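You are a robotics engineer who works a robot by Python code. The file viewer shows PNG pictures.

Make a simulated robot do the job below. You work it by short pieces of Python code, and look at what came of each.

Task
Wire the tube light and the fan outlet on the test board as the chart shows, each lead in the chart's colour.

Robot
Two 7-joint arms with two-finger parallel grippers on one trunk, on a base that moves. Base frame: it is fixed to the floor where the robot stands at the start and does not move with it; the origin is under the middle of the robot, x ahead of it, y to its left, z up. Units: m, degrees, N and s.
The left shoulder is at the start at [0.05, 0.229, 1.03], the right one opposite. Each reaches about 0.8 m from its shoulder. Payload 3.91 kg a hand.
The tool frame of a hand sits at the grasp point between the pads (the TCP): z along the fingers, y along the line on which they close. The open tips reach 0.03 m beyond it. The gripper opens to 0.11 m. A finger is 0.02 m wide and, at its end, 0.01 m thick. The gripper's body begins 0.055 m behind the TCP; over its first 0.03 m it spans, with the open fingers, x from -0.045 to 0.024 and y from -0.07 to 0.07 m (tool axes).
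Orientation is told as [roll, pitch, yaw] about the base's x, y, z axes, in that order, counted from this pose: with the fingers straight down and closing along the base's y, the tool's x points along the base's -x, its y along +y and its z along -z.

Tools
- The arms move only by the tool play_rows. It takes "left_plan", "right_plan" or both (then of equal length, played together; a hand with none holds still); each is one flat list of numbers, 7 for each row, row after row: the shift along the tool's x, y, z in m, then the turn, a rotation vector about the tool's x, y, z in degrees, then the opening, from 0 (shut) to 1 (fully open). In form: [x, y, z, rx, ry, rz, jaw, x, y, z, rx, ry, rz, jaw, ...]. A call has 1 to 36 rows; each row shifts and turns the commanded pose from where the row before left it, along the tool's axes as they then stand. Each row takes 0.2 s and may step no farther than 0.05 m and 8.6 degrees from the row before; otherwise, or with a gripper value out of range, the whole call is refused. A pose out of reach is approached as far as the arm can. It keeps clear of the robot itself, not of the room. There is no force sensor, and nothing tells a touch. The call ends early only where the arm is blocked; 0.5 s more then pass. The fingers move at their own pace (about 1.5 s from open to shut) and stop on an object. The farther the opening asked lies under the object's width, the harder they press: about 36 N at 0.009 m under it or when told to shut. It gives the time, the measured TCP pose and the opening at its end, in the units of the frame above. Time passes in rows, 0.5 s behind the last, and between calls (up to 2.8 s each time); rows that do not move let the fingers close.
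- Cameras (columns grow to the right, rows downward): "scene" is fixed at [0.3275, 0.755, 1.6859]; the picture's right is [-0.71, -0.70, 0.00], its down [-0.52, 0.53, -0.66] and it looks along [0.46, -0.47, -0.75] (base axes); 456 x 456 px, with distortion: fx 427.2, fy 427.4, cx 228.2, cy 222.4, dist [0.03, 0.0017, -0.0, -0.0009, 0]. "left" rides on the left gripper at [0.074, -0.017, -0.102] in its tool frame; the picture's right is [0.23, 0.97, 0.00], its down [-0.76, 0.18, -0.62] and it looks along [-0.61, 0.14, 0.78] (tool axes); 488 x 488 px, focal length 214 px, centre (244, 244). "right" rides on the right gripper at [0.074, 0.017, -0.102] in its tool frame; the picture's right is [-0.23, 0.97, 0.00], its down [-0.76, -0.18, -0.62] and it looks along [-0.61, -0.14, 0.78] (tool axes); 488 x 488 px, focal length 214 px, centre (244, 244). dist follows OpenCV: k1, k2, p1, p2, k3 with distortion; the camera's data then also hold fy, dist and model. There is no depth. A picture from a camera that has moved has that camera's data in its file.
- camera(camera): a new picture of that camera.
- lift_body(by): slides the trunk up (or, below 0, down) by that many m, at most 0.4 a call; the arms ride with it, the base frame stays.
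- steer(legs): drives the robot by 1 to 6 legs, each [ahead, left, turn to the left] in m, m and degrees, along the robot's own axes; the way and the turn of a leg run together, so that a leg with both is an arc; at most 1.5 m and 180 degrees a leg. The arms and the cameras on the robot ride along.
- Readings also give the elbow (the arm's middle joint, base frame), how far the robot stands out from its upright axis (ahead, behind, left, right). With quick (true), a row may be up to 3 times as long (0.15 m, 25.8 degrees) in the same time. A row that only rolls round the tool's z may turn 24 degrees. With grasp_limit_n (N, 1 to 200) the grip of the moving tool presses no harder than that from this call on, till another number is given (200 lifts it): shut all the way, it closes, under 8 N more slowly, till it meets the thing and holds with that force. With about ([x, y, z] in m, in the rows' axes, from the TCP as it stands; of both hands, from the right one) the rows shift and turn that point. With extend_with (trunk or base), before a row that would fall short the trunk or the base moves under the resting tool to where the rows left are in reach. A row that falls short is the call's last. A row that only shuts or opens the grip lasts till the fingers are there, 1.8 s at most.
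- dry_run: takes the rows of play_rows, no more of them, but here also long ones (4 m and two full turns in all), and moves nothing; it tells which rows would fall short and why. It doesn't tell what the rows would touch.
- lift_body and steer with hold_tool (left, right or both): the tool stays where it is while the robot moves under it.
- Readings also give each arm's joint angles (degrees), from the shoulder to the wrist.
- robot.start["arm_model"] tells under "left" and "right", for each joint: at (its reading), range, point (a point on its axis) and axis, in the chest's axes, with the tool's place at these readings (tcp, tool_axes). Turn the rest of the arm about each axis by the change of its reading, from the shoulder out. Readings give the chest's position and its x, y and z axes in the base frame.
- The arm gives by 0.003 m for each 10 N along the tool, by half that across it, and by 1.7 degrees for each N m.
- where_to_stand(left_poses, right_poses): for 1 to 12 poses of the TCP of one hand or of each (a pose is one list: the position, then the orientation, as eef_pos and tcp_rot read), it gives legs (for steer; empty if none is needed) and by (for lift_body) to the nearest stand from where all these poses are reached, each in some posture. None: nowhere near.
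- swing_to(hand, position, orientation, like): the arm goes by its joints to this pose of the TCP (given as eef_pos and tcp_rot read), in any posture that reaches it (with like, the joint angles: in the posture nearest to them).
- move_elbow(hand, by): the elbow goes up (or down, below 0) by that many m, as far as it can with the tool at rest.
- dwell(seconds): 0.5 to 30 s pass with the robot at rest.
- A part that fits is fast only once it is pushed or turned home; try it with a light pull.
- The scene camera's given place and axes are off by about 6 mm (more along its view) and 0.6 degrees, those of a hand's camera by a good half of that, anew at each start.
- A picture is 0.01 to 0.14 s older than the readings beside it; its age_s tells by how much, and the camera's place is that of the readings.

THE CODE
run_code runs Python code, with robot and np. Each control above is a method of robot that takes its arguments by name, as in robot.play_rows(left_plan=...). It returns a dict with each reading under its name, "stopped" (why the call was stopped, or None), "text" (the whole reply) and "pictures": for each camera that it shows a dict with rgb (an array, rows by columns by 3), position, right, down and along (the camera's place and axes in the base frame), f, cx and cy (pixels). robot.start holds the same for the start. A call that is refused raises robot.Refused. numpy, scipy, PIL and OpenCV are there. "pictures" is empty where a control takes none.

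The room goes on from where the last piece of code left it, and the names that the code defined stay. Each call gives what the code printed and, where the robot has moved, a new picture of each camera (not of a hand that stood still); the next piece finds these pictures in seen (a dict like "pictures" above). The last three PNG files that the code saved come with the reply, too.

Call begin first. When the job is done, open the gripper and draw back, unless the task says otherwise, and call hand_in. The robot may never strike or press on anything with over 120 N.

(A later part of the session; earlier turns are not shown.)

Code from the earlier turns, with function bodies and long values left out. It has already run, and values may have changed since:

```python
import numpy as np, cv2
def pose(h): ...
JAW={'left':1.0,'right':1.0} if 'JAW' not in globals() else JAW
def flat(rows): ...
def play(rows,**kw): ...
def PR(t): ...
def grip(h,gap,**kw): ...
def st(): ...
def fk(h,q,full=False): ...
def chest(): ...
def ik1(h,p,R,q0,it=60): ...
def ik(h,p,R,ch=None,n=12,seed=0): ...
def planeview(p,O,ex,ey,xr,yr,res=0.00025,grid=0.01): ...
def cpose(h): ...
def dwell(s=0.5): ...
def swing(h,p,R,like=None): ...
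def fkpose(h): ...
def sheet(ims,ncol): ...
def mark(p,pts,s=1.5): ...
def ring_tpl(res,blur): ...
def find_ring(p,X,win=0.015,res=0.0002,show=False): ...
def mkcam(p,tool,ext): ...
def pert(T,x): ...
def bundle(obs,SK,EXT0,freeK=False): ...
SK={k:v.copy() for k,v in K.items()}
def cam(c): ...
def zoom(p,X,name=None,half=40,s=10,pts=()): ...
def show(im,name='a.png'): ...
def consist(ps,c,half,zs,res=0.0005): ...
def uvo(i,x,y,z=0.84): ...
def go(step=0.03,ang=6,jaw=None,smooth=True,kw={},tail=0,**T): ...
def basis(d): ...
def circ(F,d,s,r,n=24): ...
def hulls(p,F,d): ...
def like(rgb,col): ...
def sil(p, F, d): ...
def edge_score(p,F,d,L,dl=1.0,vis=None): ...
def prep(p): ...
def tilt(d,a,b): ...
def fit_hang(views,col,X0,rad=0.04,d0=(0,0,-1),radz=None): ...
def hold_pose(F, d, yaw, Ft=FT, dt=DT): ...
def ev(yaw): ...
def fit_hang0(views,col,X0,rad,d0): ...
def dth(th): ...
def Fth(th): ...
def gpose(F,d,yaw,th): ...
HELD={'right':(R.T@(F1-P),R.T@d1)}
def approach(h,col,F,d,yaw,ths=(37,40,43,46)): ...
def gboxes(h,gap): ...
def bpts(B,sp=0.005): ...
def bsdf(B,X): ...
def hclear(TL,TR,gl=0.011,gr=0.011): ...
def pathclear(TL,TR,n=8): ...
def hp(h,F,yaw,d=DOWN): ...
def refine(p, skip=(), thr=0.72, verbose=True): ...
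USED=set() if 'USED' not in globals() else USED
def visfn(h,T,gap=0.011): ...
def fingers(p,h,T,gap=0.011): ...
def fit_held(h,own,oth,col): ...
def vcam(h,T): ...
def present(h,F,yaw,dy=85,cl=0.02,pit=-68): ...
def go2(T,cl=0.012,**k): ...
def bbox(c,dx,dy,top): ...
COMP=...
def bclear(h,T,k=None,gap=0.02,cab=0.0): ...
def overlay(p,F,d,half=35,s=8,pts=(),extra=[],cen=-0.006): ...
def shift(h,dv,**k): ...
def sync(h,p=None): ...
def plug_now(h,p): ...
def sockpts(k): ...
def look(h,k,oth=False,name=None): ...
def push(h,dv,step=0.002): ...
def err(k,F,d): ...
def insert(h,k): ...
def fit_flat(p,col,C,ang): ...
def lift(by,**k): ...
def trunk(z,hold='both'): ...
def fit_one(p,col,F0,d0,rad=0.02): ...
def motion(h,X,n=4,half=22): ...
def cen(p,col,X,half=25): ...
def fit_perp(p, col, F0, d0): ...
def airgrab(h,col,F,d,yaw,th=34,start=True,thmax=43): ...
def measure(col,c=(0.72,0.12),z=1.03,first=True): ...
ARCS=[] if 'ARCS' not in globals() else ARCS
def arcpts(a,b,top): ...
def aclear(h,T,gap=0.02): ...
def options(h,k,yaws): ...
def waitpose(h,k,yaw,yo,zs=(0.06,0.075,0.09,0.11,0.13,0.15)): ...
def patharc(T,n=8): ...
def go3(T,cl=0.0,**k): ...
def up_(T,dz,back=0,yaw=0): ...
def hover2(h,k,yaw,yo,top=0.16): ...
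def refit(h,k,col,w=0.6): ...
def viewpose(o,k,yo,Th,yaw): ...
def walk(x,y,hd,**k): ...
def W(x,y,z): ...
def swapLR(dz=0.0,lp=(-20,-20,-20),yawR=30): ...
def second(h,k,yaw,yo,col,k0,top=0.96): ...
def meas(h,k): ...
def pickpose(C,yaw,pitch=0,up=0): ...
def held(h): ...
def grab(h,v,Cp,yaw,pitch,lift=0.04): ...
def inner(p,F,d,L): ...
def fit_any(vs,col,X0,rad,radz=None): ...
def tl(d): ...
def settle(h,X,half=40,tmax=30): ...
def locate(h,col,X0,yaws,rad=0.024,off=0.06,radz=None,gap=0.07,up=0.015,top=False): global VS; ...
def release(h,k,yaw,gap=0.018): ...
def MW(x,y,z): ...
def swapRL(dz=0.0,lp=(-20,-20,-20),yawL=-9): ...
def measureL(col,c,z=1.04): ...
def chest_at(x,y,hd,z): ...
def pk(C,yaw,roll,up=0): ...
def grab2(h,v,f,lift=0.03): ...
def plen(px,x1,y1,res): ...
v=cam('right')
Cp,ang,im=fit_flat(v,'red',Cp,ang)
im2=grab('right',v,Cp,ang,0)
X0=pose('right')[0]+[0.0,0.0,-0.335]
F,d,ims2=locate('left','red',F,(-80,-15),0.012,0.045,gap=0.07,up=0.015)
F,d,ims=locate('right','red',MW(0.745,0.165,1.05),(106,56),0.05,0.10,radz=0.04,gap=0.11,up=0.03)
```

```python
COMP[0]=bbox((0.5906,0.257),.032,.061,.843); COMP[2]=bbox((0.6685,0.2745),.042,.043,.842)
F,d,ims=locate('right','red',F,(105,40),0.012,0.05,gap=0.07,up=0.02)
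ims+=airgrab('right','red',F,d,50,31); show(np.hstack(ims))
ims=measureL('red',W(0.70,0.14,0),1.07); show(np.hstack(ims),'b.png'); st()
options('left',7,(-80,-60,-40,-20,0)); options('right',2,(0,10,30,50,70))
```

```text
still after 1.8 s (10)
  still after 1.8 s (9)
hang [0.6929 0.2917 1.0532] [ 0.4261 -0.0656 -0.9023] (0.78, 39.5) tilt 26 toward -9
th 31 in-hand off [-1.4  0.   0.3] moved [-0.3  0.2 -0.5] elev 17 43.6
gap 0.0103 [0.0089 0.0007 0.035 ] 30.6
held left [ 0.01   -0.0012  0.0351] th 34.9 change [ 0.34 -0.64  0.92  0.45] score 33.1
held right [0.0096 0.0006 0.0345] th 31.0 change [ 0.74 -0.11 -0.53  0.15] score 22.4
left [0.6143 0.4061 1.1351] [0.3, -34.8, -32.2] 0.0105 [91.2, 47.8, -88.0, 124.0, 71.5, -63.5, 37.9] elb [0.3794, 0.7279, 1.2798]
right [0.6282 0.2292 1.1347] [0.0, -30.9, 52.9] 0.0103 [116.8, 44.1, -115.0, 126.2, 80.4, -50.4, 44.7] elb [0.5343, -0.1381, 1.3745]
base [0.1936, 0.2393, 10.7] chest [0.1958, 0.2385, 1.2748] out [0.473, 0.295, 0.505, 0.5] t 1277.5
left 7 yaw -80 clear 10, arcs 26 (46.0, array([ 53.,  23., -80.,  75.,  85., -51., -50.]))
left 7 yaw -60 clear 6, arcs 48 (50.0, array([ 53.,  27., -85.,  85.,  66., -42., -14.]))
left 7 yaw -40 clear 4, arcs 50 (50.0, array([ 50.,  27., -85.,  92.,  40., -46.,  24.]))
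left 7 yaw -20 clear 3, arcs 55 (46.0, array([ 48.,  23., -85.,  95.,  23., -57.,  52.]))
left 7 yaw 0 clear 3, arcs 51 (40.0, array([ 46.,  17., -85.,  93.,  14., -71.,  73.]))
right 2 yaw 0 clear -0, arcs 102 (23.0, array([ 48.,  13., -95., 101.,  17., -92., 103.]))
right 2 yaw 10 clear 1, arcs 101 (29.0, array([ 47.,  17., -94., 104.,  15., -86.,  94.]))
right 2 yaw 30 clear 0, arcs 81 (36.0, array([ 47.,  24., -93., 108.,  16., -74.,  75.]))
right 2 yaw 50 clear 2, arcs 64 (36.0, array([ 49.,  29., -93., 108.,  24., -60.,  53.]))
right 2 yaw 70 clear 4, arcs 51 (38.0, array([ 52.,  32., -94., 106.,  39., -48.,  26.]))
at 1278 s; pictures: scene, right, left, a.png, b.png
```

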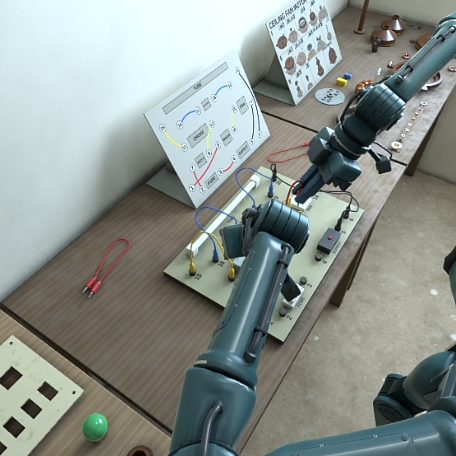

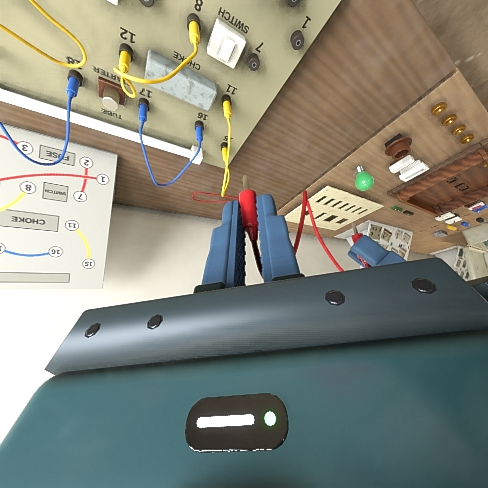

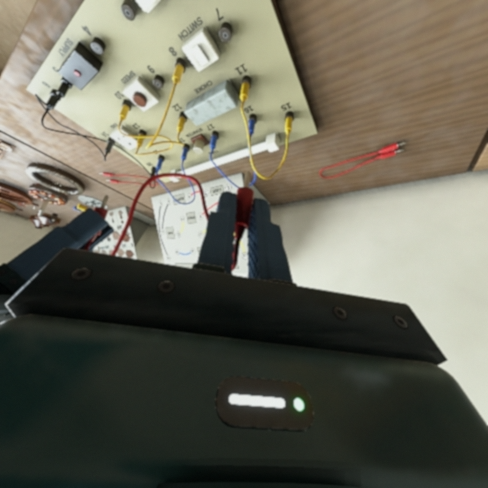

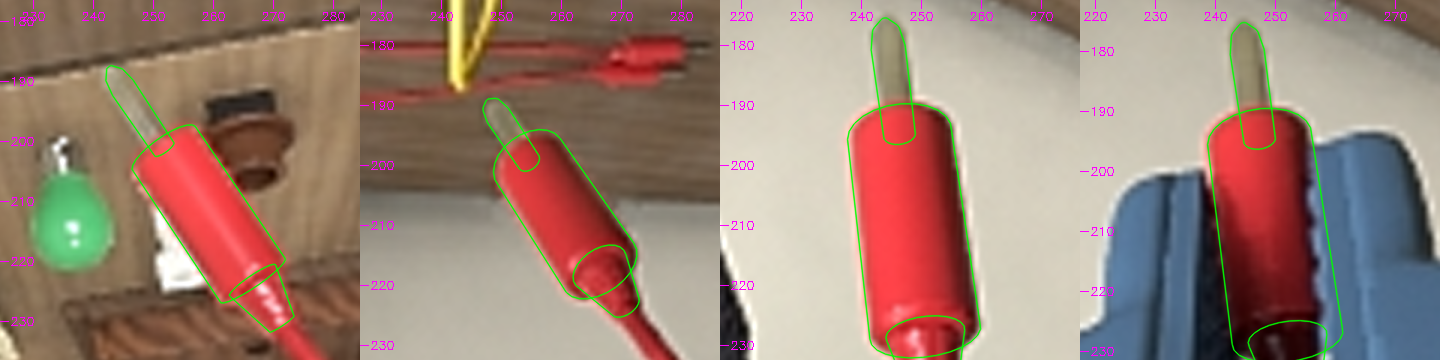

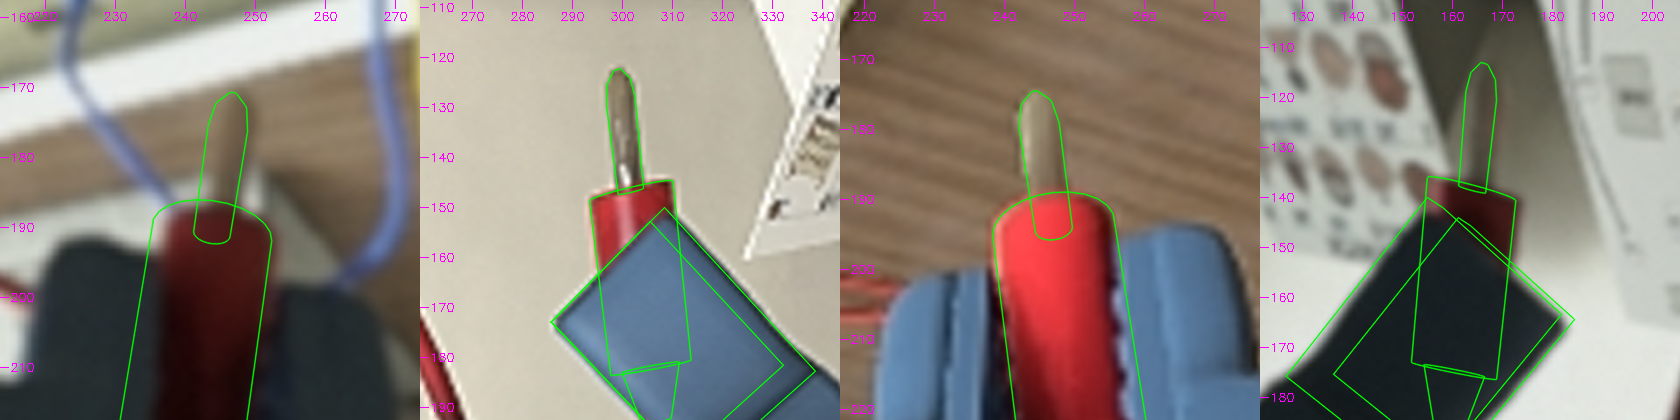

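```python
k=7; Th=hp('left',SK[k]+[0,0,0.025],-62); To=hp('right',SK[k]-0.10*ev(30)+0.04*ev(-62)+[0,0,0.11],30)
print(hclear(hp('left',SK[k],-62),To,0.022,0.022),aclear('right',To))
go3({'left':up_(Th,0.19,0.02,-62),'right':up_(To,0.15)})
go3({'left':up_(Th,0.03),'right':To},step=0.02); go3({'left':Th},step=0.012)
ims=refit('left',k,'red'); show(np.hstack(ims),'b.png'); st()
```

```text
0.05420788283115414 0.07735145210204869
held left [ 0.0099 -0.001   0.0339] th 35.3 change [-0.12 -0.43 -1.21  0.21] score 20.2
  tip change mm [-0.02  0.21 -1.28] [1, 7] [1, 2, 3, 4, 7, 9]
left [0.6563 0.3291 0.8898] [0.2, -34.9, -62.1] 0.0105 [66.8, 27.4, -99.9, 88.2, 74.9, -35.1, -10.3] elb [0.4346, 0.6455, 1.1583]
right [0.5845 0.2286 0.9752] [-0.1, -31.0, 29.8] 0.0103 [95.0, 31.0, -125.6, 129.6, 35.8, -62.9, 99.6] elb [0.5841, -0.0664, 1.2878]
base [0.1936, 0.2393, 10.7] chest [0.1943, 0.238, 1.2719] out [0.521, 0.295, 0.42, 0.445] t 1283.3
at 1283 s; pictures: scene, right, left, b.png
```

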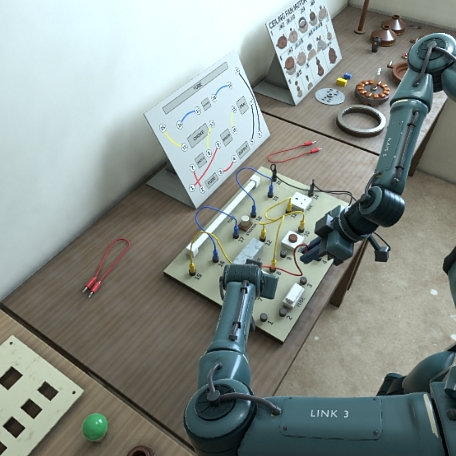

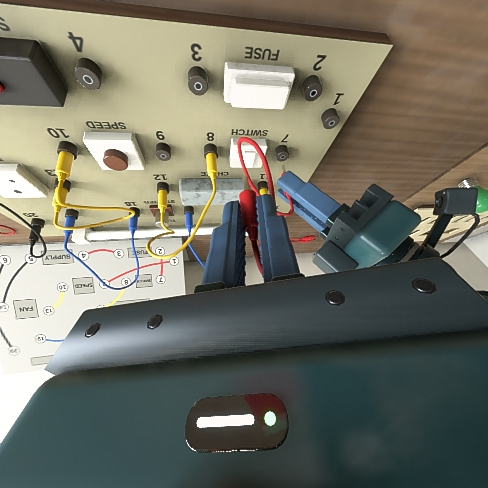

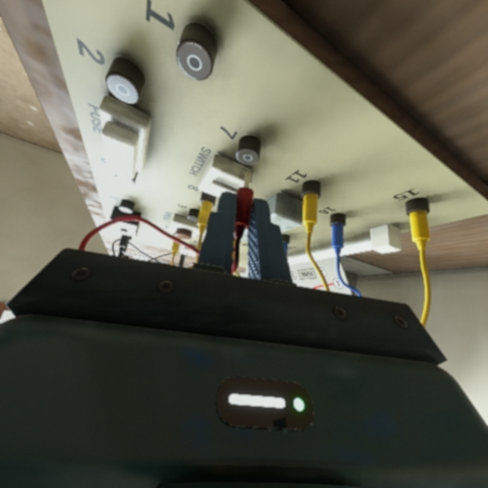

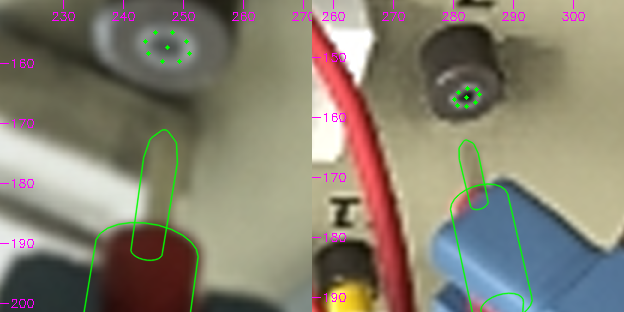

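```python
ims=insert('left',7); show(np.hstack(ims))
release('left',7,-62)
go3({'left':([0.60,0.42,0.96],[0,-38,-70])})
ims=second('right',2,10,-72,'red',7); show(np.hstack(ims),'b.png'); st()
```

```text
align [0.36 0.08 3.22] [1, 7]
  enter [-0.62 -0.02 -3.06] give 0.9
  mid [ -1.62   0.54 -10.03] give 1.9
  seat height 0.53 give 5.5
  seat height 0.53 give 6.0
  seat height 0.48 give 6.5
  pull: height -0.26 give -2.0 gap 0.0105
view [0.6172 0.4071 0.9185]
held right [0.0089 0.0009 0.0361] th 31.1 change [-0.7   0.17  1.64  0.09] score 21.9
  tip change mm [-0.66  0.29  1.61] [1, 2, 3] []
left [0.6201 0.4056 0.92  ] [0.5, -40.0, -72.4] 0.0182 [65.8, 44.1, -96.1, 96.4, 97.2, -36.1, -44.0] elb [0.374, 0.7111, 1.176]
right [0.5715 0.3079 0.8907] [0.4, -31.0, 10.0] 0.0103 [76.9, 9.1, -121.1, 107.4, 35.1, -76.3, 119.2] elb [0.5844, 0.0448, 1.1941]
base [0.1936, 0.2393, 10.7] chest [0.1949, 0.2385, 1.2725] out [0.501, 0.295, 0.495, 0.324] t 1301.1
at 1301 s; pictures: scene, right, left, a.png, b.png
```

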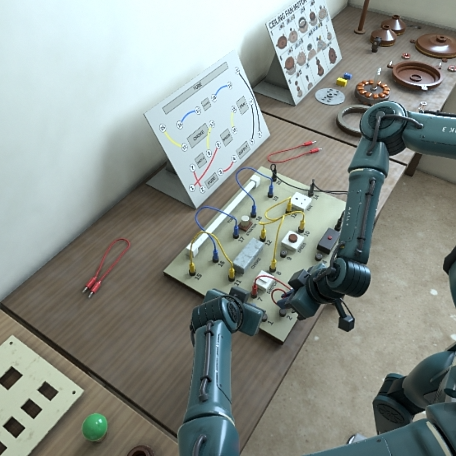

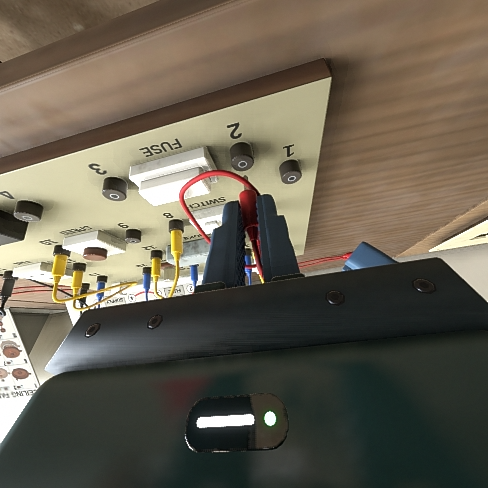

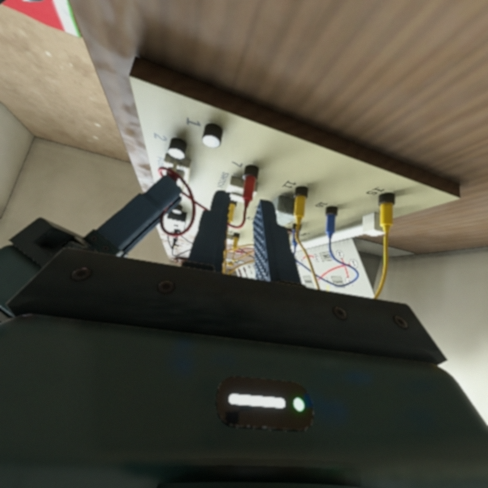

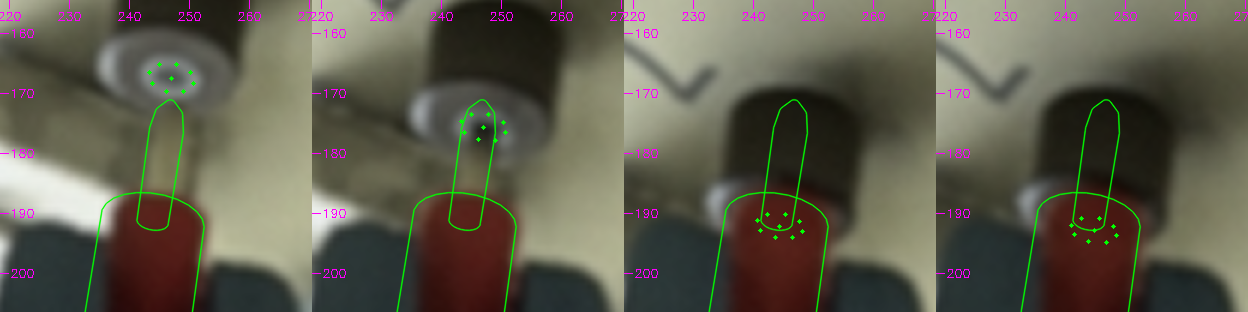

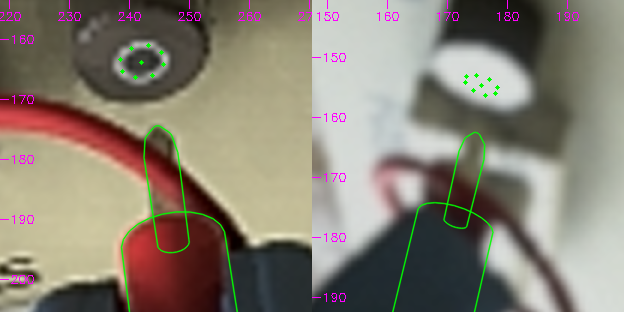

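```python
HELD['right']=(np.array([0.0095,0.0006,0.0348]),HELD['right'][1])
a=cam('right'); b=cam('left'); s=cam('scene')
show(np.hstack([zoom(a,(225,195),None,60,5),zoom(b,(190,190),None,60,5),zoom(s,(272,290),None,30,10)]))
```

```text
at 1301 s; pictures: a.png
```

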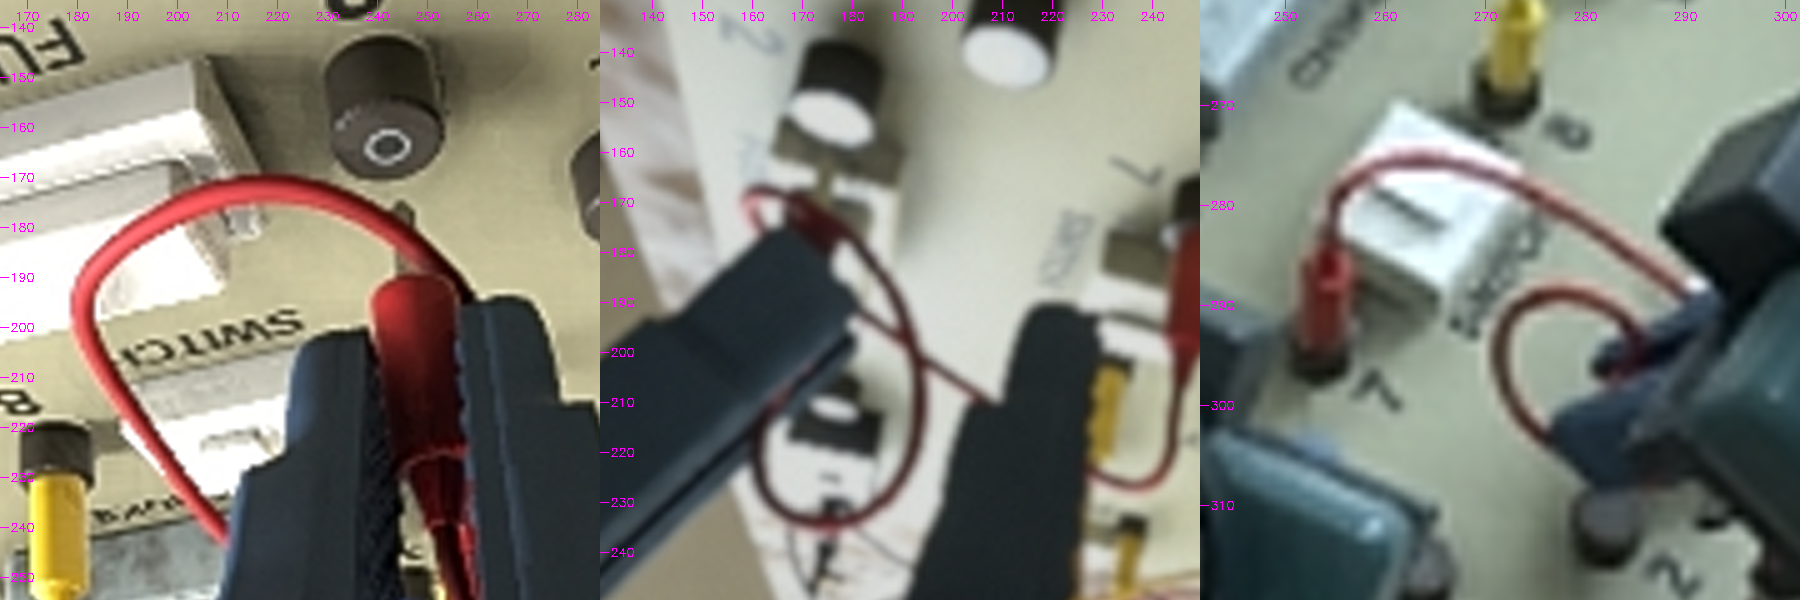

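```python
go3({'left':([0.60,0.46,0.97],[0,-40,-72])})
go3({'right':hp('right',SK[2]+[-0.01,-0.01,0.20],20)},step=0.015); dwell(1.0); s1=cam('scene')
go3({'right':hp('right',SK[2]+[-0.01,-0.01,0.20],75)},step=0.015); dwell(1.0); s2=cam('scene')
go3({'right':hp('right',SK[2]+[-0.0,-0.0,0.06],75)},step=0.015); dwell(1.0); s3=cam('scene')
show(np.hstack([zoom(s,(275,270),None,60,4) for s in(s1,s2,s3)])); held('right')
```

```text
at 1313 s; pictures: scene, right, left, a.png
```

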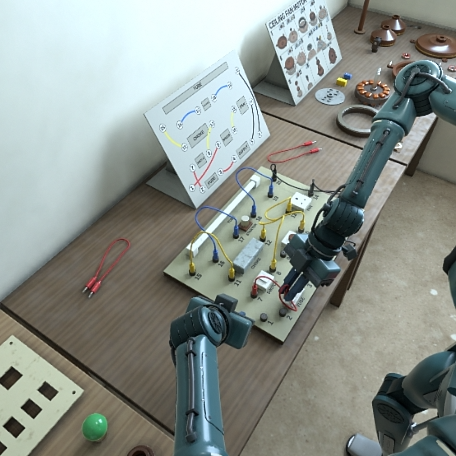

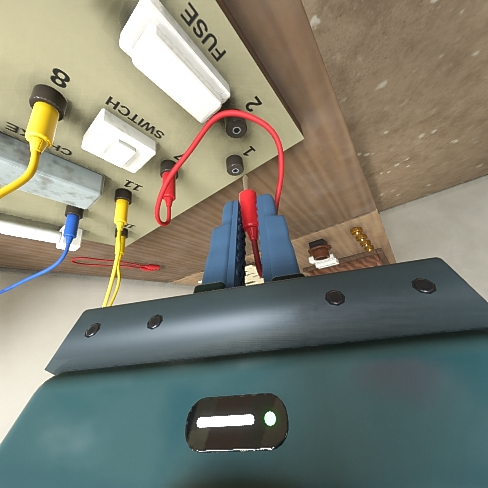

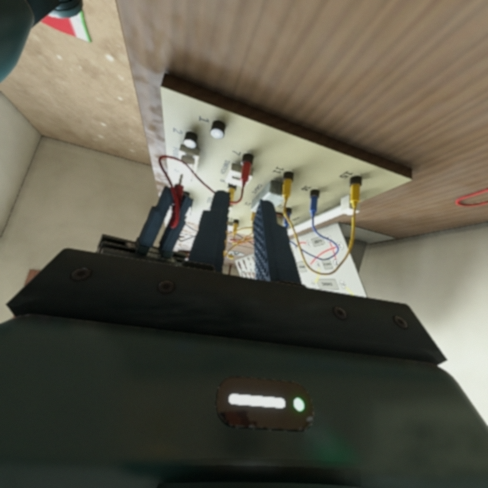

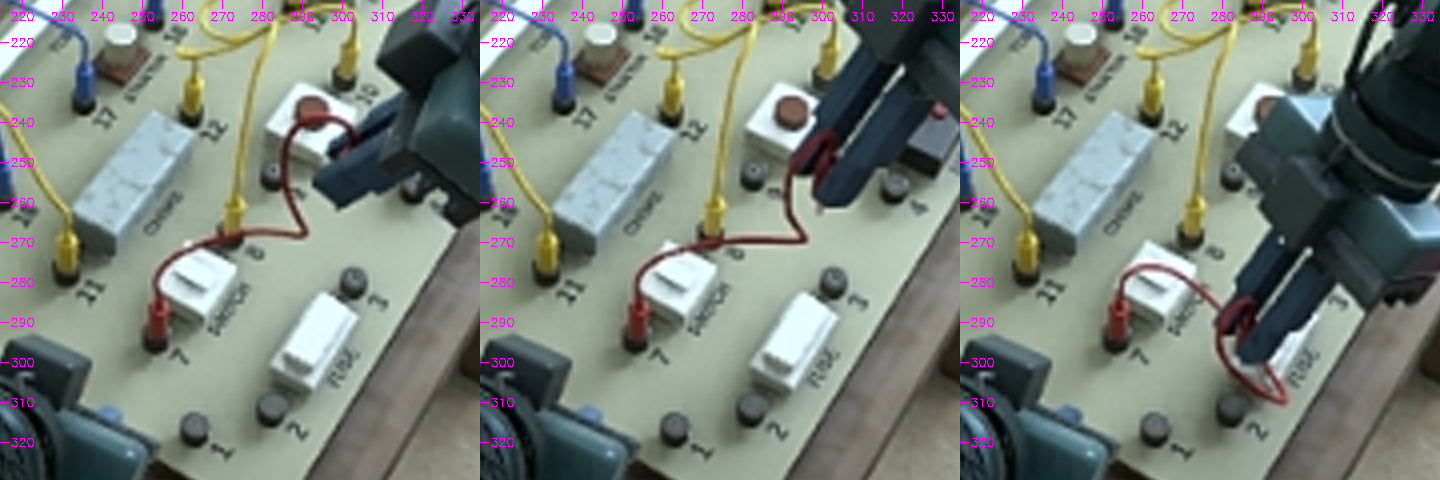

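```python
import inspect
print(st())
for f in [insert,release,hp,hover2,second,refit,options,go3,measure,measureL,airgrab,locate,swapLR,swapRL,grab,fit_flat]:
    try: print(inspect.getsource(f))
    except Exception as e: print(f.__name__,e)
```

```text
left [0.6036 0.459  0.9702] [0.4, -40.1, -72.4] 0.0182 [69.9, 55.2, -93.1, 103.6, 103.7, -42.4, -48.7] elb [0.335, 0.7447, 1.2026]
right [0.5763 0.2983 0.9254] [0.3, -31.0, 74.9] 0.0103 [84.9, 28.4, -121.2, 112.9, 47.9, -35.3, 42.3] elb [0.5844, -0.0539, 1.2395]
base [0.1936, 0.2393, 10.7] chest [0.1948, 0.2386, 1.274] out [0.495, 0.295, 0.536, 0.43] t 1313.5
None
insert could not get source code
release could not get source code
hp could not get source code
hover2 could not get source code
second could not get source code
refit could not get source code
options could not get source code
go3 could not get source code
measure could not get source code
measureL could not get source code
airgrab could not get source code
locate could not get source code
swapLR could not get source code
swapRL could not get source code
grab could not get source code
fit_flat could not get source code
at 1313 s; pictures: none, as the robot has not moved
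```

```python
import glob,os
print(os.getcwd())
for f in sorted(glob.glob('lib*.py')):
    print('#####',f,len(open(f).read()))
import re
def src(name):
    out=None
    for f in sorted(glob.glob('lib*.py'),key=lambda s:os.path.getmtime(s)):
        t=open(f).read()
        m=re.search(r'^def '+name+r'\(.*?(?=^\S|\Z)',t,re.S|re.M)
        if m:
            # take until the next top-level statement
            lines=t[m.start():].split('\n')
            o=[lines[0]]
            for l in lines[1:]:
                if l and not l[0].isspace(): break
                o.append(l)
            out=f+':\n'+'\n'.join(o)
    return out
for n in ['insert','release','hp','hover2','second','refit','options','go3']:
    print(src(n))
```

```text
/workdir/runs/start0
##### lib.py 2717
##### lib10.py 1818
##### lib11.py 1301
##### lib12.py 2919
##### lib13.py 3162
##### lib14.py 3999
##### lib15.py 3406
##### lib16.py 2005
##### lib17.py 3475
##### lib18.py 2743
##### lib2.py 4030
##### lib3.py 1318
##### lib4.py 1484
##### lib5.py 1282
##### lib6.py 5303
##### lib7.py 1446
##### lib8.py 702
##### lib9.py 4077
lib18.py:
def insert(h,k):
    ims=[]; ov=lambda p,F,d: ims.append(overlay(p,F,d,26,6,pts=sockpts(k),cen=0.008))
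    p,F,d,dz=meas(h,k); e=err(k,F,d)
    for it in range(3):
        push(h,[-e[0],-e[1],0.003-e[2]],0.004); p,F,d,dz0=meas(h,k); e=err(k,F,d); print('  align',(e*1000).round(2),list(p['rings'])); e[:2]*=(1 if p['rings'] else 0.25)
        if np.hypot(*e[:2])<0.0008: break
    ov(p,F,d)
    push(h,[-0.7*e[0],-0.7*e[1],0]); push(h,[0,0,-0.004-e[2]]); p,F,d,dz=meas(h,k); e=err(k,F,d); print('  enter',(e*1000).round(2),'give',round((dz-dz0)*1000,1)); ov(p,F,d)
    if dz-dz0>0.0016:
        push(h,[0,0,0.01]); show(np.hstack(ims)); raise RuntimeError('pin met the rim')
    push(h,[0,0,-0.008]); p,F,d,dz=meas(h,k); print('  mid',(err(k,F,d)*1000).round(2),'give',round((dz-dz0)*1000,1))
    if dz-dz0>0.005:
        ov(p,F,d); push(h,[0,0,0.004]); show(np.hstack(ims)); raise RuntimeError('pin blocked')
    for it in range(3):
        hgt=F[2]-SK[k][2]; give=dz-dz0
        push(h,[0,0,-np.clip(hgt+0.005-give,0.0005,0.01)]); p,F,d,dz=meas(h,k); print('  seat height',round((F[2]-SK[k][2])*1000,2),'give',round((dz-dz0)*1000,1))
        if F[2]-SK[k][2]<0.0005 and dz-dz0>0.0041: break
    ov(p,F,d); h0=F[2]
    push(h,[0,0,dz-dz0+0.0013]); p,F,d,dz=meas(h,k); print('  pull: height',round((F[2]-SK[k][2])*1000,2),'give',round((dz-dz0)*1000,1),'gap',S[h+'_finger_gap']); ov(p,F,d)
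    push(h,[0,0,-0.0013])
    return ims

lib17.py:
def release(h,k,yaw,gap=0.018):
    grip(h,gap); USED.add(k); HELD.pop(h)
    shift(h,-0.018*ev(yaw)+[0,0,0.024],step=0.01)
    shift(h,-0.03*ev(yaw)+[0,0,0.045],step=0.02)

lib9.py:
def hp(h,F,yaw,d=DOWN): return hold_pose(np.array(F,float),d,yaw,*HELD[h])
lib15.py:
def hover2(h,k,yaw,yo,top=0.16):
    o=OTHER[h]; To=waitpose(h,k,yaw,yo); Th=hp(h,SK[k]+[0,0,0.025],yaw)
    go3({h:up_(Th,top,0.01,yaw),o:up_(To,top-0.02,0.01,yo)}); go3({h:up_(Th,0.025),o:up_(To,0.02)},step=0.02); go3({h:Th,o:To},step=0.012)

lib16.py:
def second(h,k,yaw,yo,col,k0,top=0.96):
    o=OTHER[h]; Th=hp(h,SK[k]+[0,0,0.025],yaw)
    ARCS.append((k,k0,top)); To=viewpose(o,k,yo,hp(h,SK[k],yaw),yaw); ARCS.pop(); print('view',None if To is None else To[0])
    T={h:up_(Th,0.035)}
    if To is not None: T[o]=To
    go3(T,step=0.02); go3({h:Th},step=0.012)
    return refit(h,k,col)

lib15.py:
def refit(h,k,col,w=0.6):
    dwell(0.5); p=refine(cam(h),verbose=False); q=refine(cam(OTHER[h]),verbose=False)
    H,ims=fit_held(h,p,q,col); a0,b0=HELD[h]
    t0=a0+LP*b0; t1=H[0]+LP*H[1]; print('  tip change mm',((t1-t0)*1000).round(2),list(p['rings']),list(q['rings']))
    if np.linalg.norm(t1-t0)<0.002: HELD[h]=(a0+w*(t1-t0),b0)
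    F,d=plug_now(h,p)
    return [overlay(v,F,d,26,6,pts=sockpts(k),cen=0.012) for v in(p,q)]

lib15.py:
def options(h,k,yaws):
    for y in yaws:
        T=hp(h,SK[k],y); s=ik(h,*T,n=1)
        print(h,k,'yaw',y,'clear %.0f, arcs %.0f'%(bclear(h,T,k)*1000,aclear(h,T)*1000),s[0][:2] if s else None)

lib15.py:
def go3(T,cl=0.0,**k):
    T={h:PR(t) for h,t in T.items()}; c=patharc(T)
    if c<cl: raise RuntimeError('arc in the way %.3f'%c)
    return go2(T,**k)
at 1313 s; pictures: none, as the robot has not moved
```

```python
for n in ['measure','measureL','airgrab','locate','swapLR','swapRL','grab','grab2','pk','pickpose','fit_flat','viewpose','waitpose','meas','err','W','MW','walk','trunk','go2','go','up_','ev','tl','zoom','ortho','overlay','show','cam','held','grip','bclear','aclear','hclear','hold_pose','fit_held','plug_now','refine']:
    print(src(n))
```

```text
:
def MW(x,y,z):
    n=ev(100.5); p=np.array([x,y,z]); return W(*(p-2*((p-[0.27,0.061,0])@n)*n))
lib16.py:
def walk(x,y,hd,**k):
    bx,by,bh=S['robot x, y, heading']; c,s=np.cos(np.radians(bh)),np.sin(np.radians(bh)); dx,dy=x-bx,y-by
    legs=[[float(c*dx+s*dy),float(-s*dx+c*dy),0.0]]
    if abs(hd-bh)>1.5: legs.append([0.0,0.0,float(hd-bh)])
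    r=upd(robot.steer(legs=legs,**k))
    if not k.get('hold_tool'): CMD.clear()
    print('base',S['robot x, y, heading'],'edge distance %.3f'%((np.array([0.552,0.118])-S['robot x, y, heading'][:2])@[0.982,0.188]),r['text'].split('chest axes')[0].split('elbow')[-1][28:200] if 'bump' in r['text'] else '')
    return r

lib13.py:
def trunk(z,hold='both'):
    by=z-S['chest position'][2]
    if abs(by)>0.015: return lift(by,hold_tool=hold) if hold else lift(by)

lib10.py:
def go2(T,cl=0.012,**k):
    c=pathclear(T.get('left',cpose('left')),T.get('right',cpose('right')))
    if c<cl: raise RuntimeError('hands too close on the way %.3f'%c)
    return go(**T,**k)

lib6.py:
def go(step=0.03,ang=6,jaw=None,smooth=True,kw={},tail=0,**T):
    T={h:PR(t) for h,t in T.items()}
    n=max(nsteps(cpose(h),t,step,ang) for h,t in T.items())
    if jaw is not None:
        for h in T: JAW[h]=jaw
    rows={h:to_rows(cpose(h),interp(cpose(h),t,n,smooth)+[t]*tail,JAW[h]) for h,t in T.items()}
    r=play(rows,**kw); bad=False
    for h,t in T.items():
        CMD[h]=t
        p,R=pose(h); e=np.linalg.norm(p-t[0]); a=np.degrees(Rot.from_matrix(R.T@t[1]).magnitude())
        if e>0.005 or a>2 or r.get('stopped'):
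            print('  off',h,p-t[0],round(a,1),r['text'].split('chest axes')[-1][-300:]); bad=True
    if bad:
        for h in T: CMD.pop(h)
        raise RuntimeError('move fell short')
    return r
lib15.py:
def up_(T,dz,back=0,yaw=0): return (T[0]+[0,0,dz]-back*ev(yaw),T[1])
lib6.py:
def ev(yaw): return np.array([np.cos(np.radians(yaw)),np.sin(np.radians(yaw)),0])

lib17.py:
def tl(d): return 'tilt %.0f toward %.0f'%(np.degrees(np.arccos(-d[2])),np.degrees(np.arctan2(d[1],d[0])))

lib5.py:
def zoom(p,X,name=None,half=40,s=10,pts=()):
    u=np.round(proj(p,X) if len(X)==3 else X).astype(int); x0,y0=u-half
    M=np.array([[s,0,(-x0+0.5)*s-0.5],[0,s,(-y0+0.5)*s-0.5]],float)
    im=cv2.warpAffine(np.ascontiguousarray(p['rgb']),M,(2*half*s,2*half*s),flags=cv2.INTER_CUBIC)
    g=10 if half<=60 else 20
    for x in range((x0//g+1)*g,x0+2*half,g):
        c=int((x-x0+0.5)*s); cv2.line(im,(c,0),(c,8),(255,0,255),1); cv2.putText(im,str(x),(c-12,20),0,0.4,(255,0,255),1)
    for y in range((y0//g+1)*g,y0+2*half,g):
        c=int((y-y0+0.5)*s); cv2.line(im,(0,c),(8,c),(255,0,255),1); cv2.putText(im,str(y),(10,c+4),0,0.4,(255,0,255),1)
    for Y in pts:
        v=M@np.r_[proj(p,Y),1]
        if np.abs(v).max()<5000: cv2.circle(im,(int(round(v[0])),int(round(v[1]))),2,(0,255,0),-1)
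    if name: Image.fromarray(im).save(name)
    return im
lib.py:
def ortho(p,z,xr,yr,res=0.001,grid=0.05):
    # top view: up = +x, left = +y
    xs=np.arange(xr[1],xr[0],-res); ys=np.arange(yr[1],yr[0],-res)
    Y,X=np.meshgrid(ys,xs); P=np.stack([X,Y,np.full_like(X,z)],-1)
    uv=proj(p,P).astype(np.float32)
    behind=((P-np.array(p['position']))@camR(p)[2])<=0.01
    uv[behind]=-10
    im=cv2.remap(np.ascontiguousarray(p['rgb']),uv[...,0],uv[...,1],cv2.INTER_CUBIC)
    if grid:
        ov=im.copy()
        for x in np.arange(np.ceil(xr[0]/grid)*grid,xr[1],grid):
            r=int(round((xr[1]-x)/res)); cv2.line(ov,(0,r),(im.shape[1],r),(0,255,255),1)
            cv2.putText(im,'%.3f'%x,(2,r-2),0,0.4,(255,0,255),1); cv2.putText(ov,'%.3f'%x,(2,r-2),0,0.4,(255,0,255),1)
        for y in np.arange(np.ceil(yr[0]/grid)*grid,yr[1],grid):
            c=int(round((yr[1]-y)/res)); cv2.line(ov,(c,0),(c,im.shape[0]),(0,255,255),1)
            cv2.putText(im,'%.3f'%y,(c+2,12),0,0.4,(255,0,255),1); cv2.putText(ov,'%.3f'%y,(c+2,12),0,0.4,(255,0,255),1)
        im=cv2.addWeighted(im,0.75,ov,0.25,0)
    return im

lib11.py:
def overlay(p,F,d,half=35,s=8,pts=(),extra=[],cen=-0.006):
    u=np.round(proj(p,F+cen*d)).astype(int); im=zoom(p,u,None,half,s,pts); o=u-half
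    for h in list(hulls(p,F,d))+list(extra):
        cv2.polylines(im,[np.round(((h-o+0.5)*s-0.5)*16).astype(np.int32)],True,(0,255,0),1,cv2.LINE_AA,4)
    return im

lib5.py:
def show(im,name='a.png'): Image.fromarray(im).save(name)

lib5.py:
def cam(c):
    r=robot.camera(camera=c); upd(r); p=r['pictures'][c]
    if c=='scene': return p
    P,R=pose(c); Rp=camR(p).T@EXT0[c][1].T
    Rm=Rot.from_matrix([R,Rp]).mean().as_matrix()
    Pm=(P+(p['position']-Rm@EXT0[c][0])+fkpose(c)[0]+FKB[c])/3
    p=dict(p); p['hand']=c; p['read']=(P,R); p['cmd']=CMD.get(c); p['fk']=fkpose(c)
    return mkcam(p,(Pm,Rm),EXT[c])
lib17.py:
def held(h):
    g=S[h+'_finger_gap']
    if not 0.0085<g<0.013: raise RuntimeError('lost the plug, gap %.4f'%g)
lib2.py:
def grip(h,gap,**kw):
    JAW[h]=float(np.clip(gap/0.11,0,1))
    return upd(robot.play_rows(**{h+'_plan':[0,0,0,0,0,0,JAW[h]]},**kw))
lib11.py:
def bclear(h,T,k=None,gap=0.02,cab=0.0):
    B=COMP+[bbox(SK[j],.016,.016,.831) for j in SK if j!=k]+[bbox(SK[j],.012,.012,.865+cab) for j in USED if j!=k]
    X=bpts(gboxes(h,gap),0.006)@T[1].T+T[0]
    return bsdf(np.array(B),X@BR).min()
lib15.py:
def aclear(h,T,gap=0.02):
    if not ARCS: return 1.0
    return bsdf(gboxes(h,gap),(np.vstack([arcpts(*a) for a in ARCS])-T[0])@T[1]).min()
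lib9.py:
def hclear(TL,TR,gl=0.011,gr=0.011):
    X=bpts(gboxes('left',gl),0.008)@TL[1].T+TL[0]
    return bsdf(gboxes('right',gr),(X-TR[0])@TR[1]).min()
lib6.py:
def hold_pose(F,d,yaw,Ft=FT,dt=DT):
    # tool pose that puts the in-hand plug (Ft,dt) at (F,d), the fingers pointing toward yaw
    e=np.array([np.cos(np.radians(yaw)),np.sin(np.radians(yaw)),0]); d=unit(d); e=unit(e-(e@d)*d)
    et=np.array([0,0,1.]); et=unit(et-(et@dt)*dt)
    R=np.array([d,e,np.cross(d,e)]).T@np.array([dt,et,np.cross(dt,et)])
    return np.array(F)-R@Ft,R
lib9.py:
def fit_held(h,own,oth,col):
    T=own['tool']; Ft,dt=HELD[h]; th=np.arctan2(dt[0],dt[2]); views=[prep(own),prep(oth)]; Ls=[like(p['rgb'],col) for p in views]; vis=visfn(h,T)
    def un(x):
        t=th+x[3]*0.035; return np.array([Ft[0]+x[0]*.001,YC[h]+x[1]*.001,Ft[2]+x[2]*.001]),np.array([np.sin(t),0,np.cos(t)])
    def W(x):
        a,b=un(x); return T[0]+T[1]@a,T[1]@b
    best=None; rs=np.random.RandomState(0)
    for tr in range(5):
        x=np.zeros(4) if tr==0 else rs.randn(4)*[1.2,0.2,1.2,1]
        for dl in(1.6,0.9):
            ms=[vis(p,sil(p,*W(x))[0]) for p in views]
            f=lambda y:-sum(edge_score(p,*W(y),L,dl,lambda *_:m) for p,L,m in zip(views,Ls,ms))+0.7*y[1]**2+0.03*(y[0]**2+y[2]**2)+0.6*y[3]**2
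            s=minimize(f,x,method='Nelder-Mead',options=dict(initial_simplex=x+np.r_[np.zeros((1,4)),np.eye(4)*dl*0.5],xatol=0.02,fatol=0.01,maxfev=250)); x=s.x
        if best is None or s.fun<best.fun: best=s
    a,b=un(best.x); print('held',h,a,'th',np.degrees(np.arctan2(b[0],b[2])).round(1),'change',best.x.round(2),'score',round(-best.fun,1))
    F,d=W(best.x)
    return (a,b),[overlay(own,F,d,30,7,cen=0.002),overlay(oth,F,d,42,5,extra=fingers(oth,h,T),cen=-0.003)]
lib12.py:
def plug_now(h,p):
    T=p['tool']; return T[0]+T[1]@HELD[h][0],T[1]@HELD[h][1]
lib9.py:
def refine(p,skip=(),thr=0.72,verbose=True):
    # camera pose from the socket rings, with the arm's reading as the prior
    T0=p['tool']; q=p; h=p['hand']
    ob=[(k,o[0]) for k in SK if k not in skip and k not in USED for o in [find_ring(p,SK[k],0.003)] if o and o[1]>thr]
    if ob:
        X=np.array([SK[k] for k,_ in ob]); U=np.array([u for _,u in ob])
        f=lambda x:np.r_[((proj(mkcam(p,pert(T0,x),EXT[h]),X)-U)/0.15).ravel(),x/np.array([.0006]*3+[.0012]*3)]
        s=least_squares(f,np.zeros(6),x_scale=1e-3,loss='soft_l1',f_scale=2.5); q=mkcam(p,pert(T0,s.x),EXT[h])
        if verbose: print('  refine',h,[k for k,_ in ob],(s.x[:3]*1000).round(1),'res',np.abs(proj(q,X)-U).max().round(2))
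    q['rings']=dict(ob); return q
at 1313 s; pictures: none, as the robot has not moved
```

```python
from PIL import Image
for c in ['scene','left','right']:
    v=cam(c); Image.fromarray(v['rgb']).resize((900,900),Image.LANCZOS).save(f'now_{c}.png')
print(ARCS,USED,HELD)
```

```text
[(18, 19, 0.96), (16, 17, 0.96), (11, 15, 0.96), (8, 12, 0.96), (10, 13, 0.96), (5, 14, 0.9), (6, 20, 0.91)] {5, 6, 7, 8, 10, 11, 12, 13, 14, 15, 16, 17, 18, 19, 20} {'right': (array([0.0095, 0.0006, 0.0348]), array([0.5143, 0.    , 0.8576]))}
at 1313 s; pictures: now_scene.png, now_left.png, now_right.png
```

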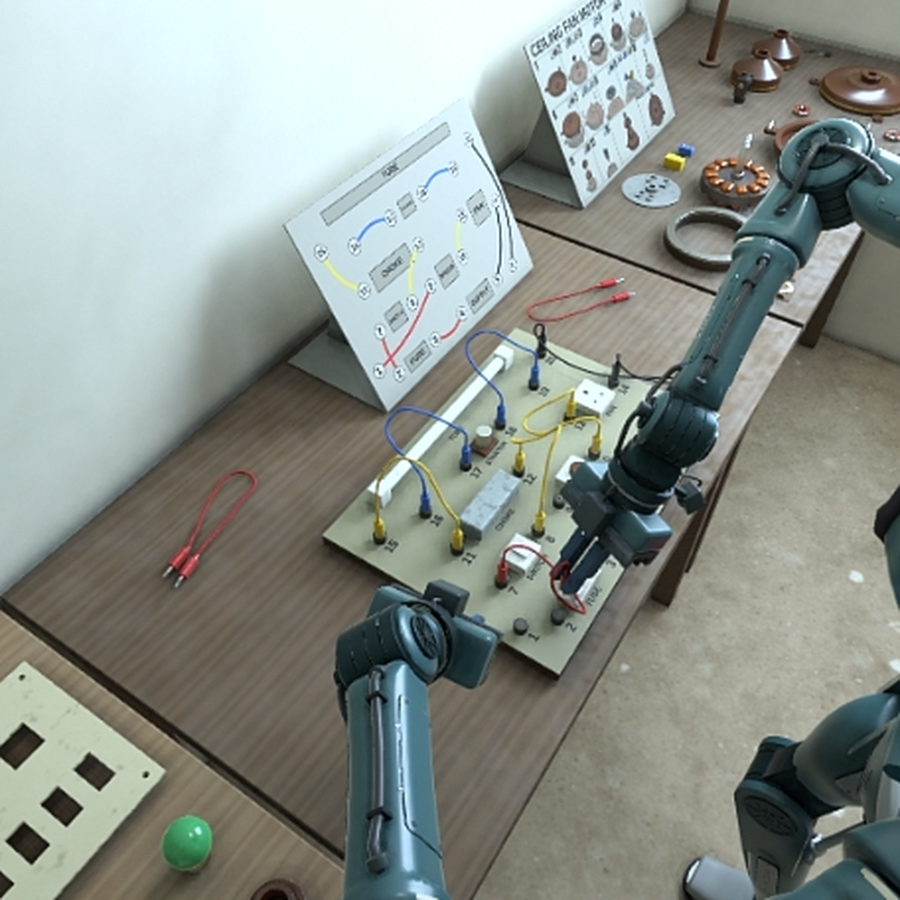

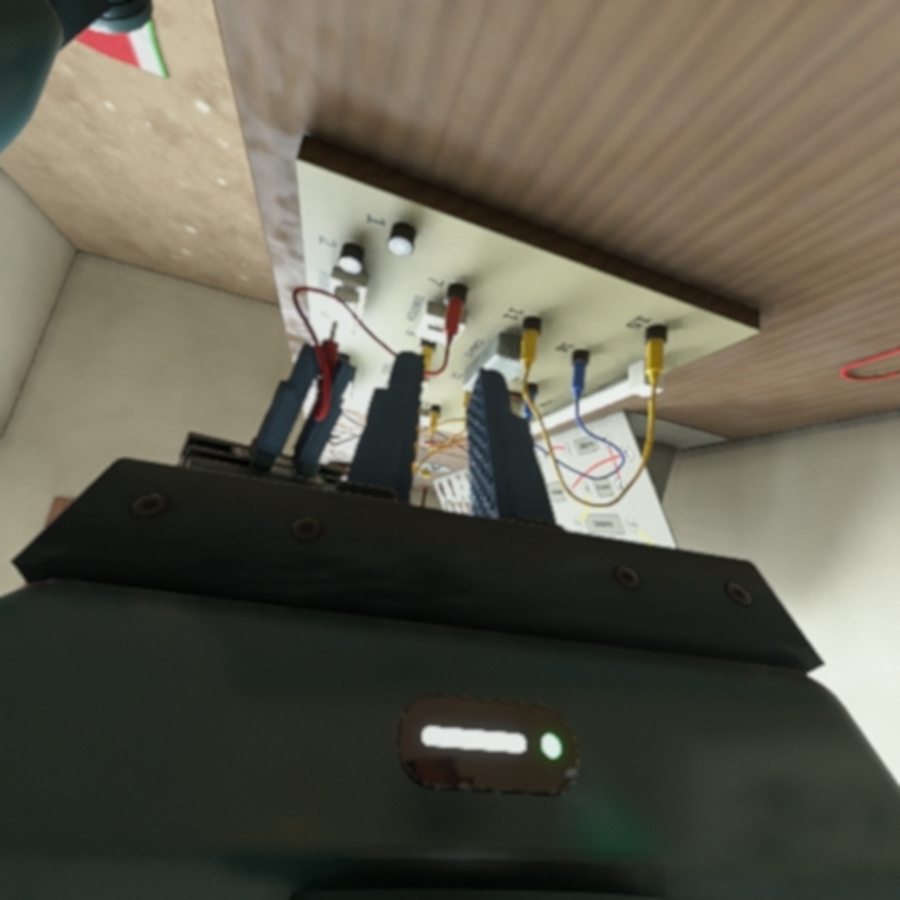

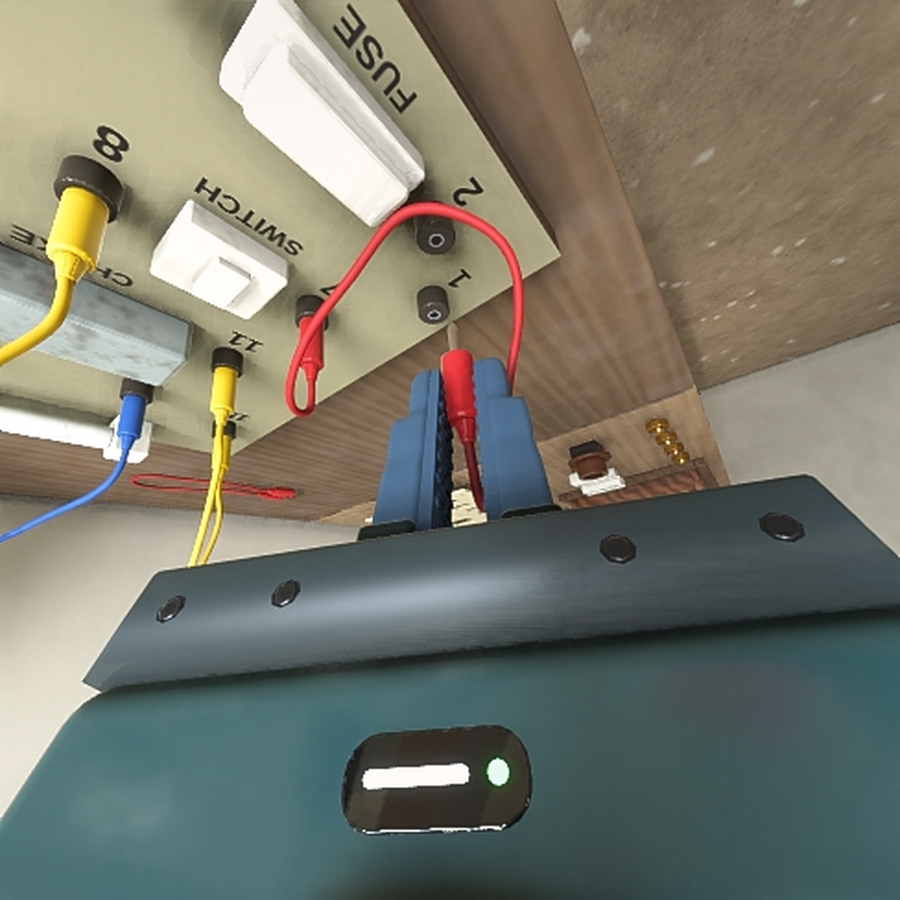

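```python
go3({'right':hp('right',SK[2]+[0,0,0.028],75)},step=0.008)
dwell(0.5)
p=cam('right'); q=cam('left'); s=cam('scene')
show(np.hstack([zoom(p,SK[2]+[0,0,0.01],None,70,5),zoom(q,SK[2]+[0,0,0.03],None,70,5),zoom(s,SK[2]+[0,0,0.03],None,35,10)]))
```

```text
at 1315 s; pictures: scene, right
```

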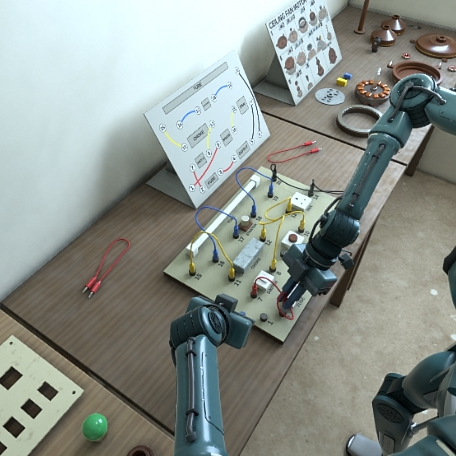

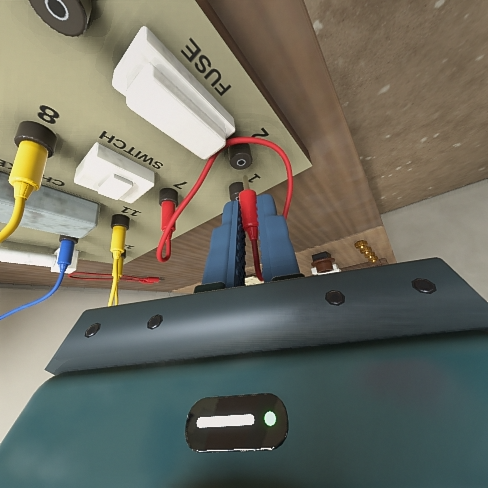

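View /workdir/runs/start0/a.png

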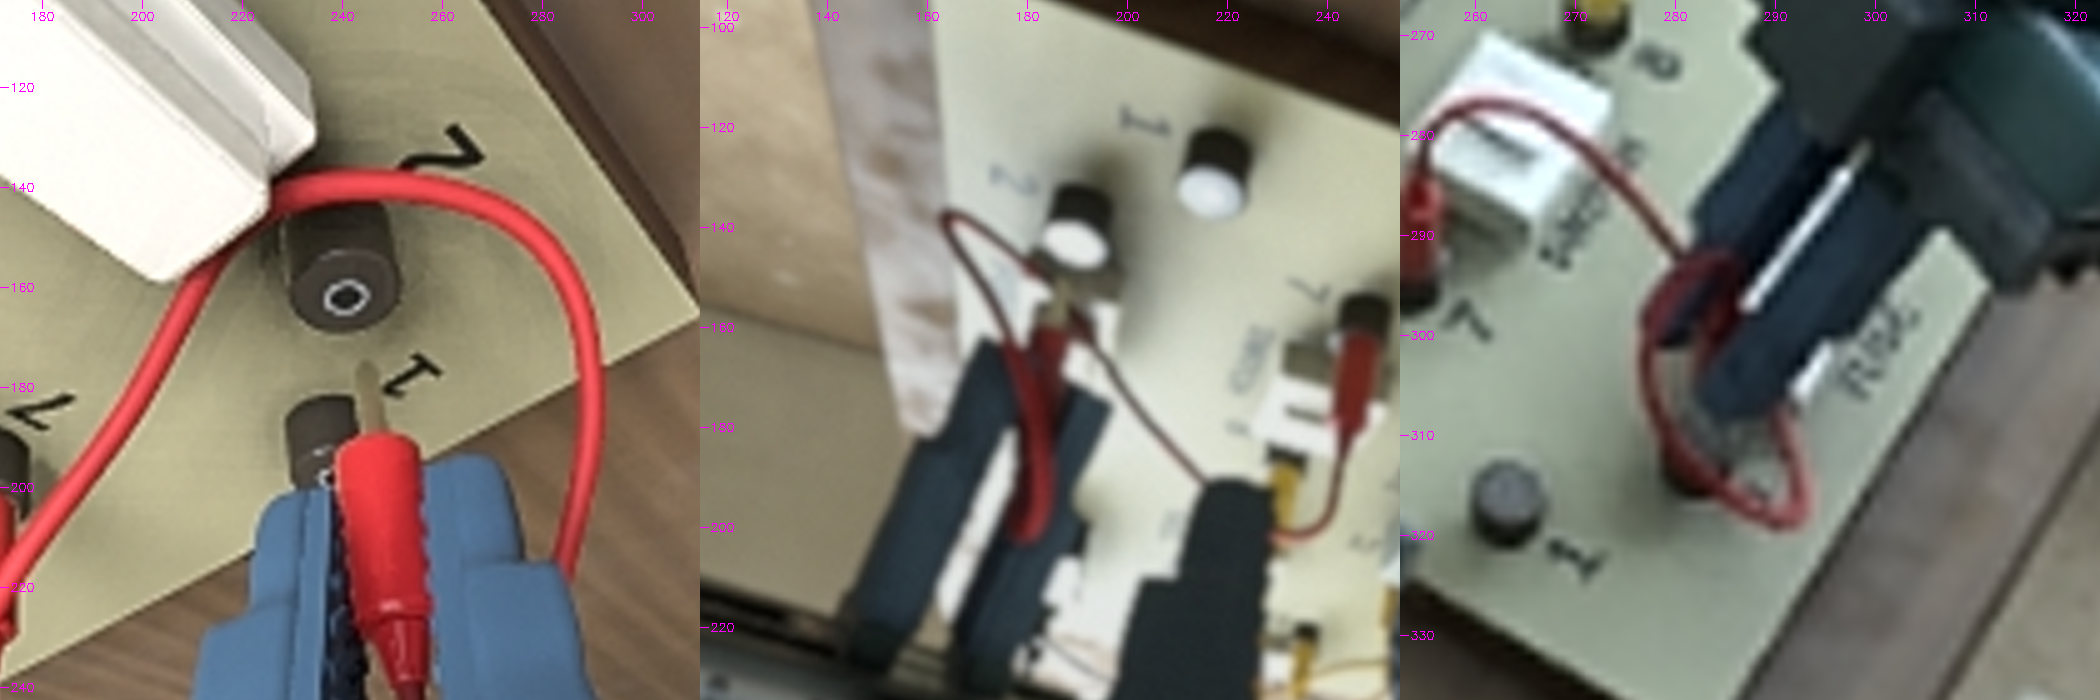

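```python
ims=insert('right',2); show(np.hstack(ims))
```

```text
align [ 0.96 -0.26  3.35] [2, 3]
  align [0.12 0.55 3.36] [2, 3]
  enter [-0.61 -0.78 -2.97] give 1.1
  mid [-0.44 -0.75 -9.95] give 2.1
  seat height 0.44 give 5.4
  pull: height 0.63 give -1.1 gap 0.0103
at 1326 s; pictures: scene, right, a.png
```

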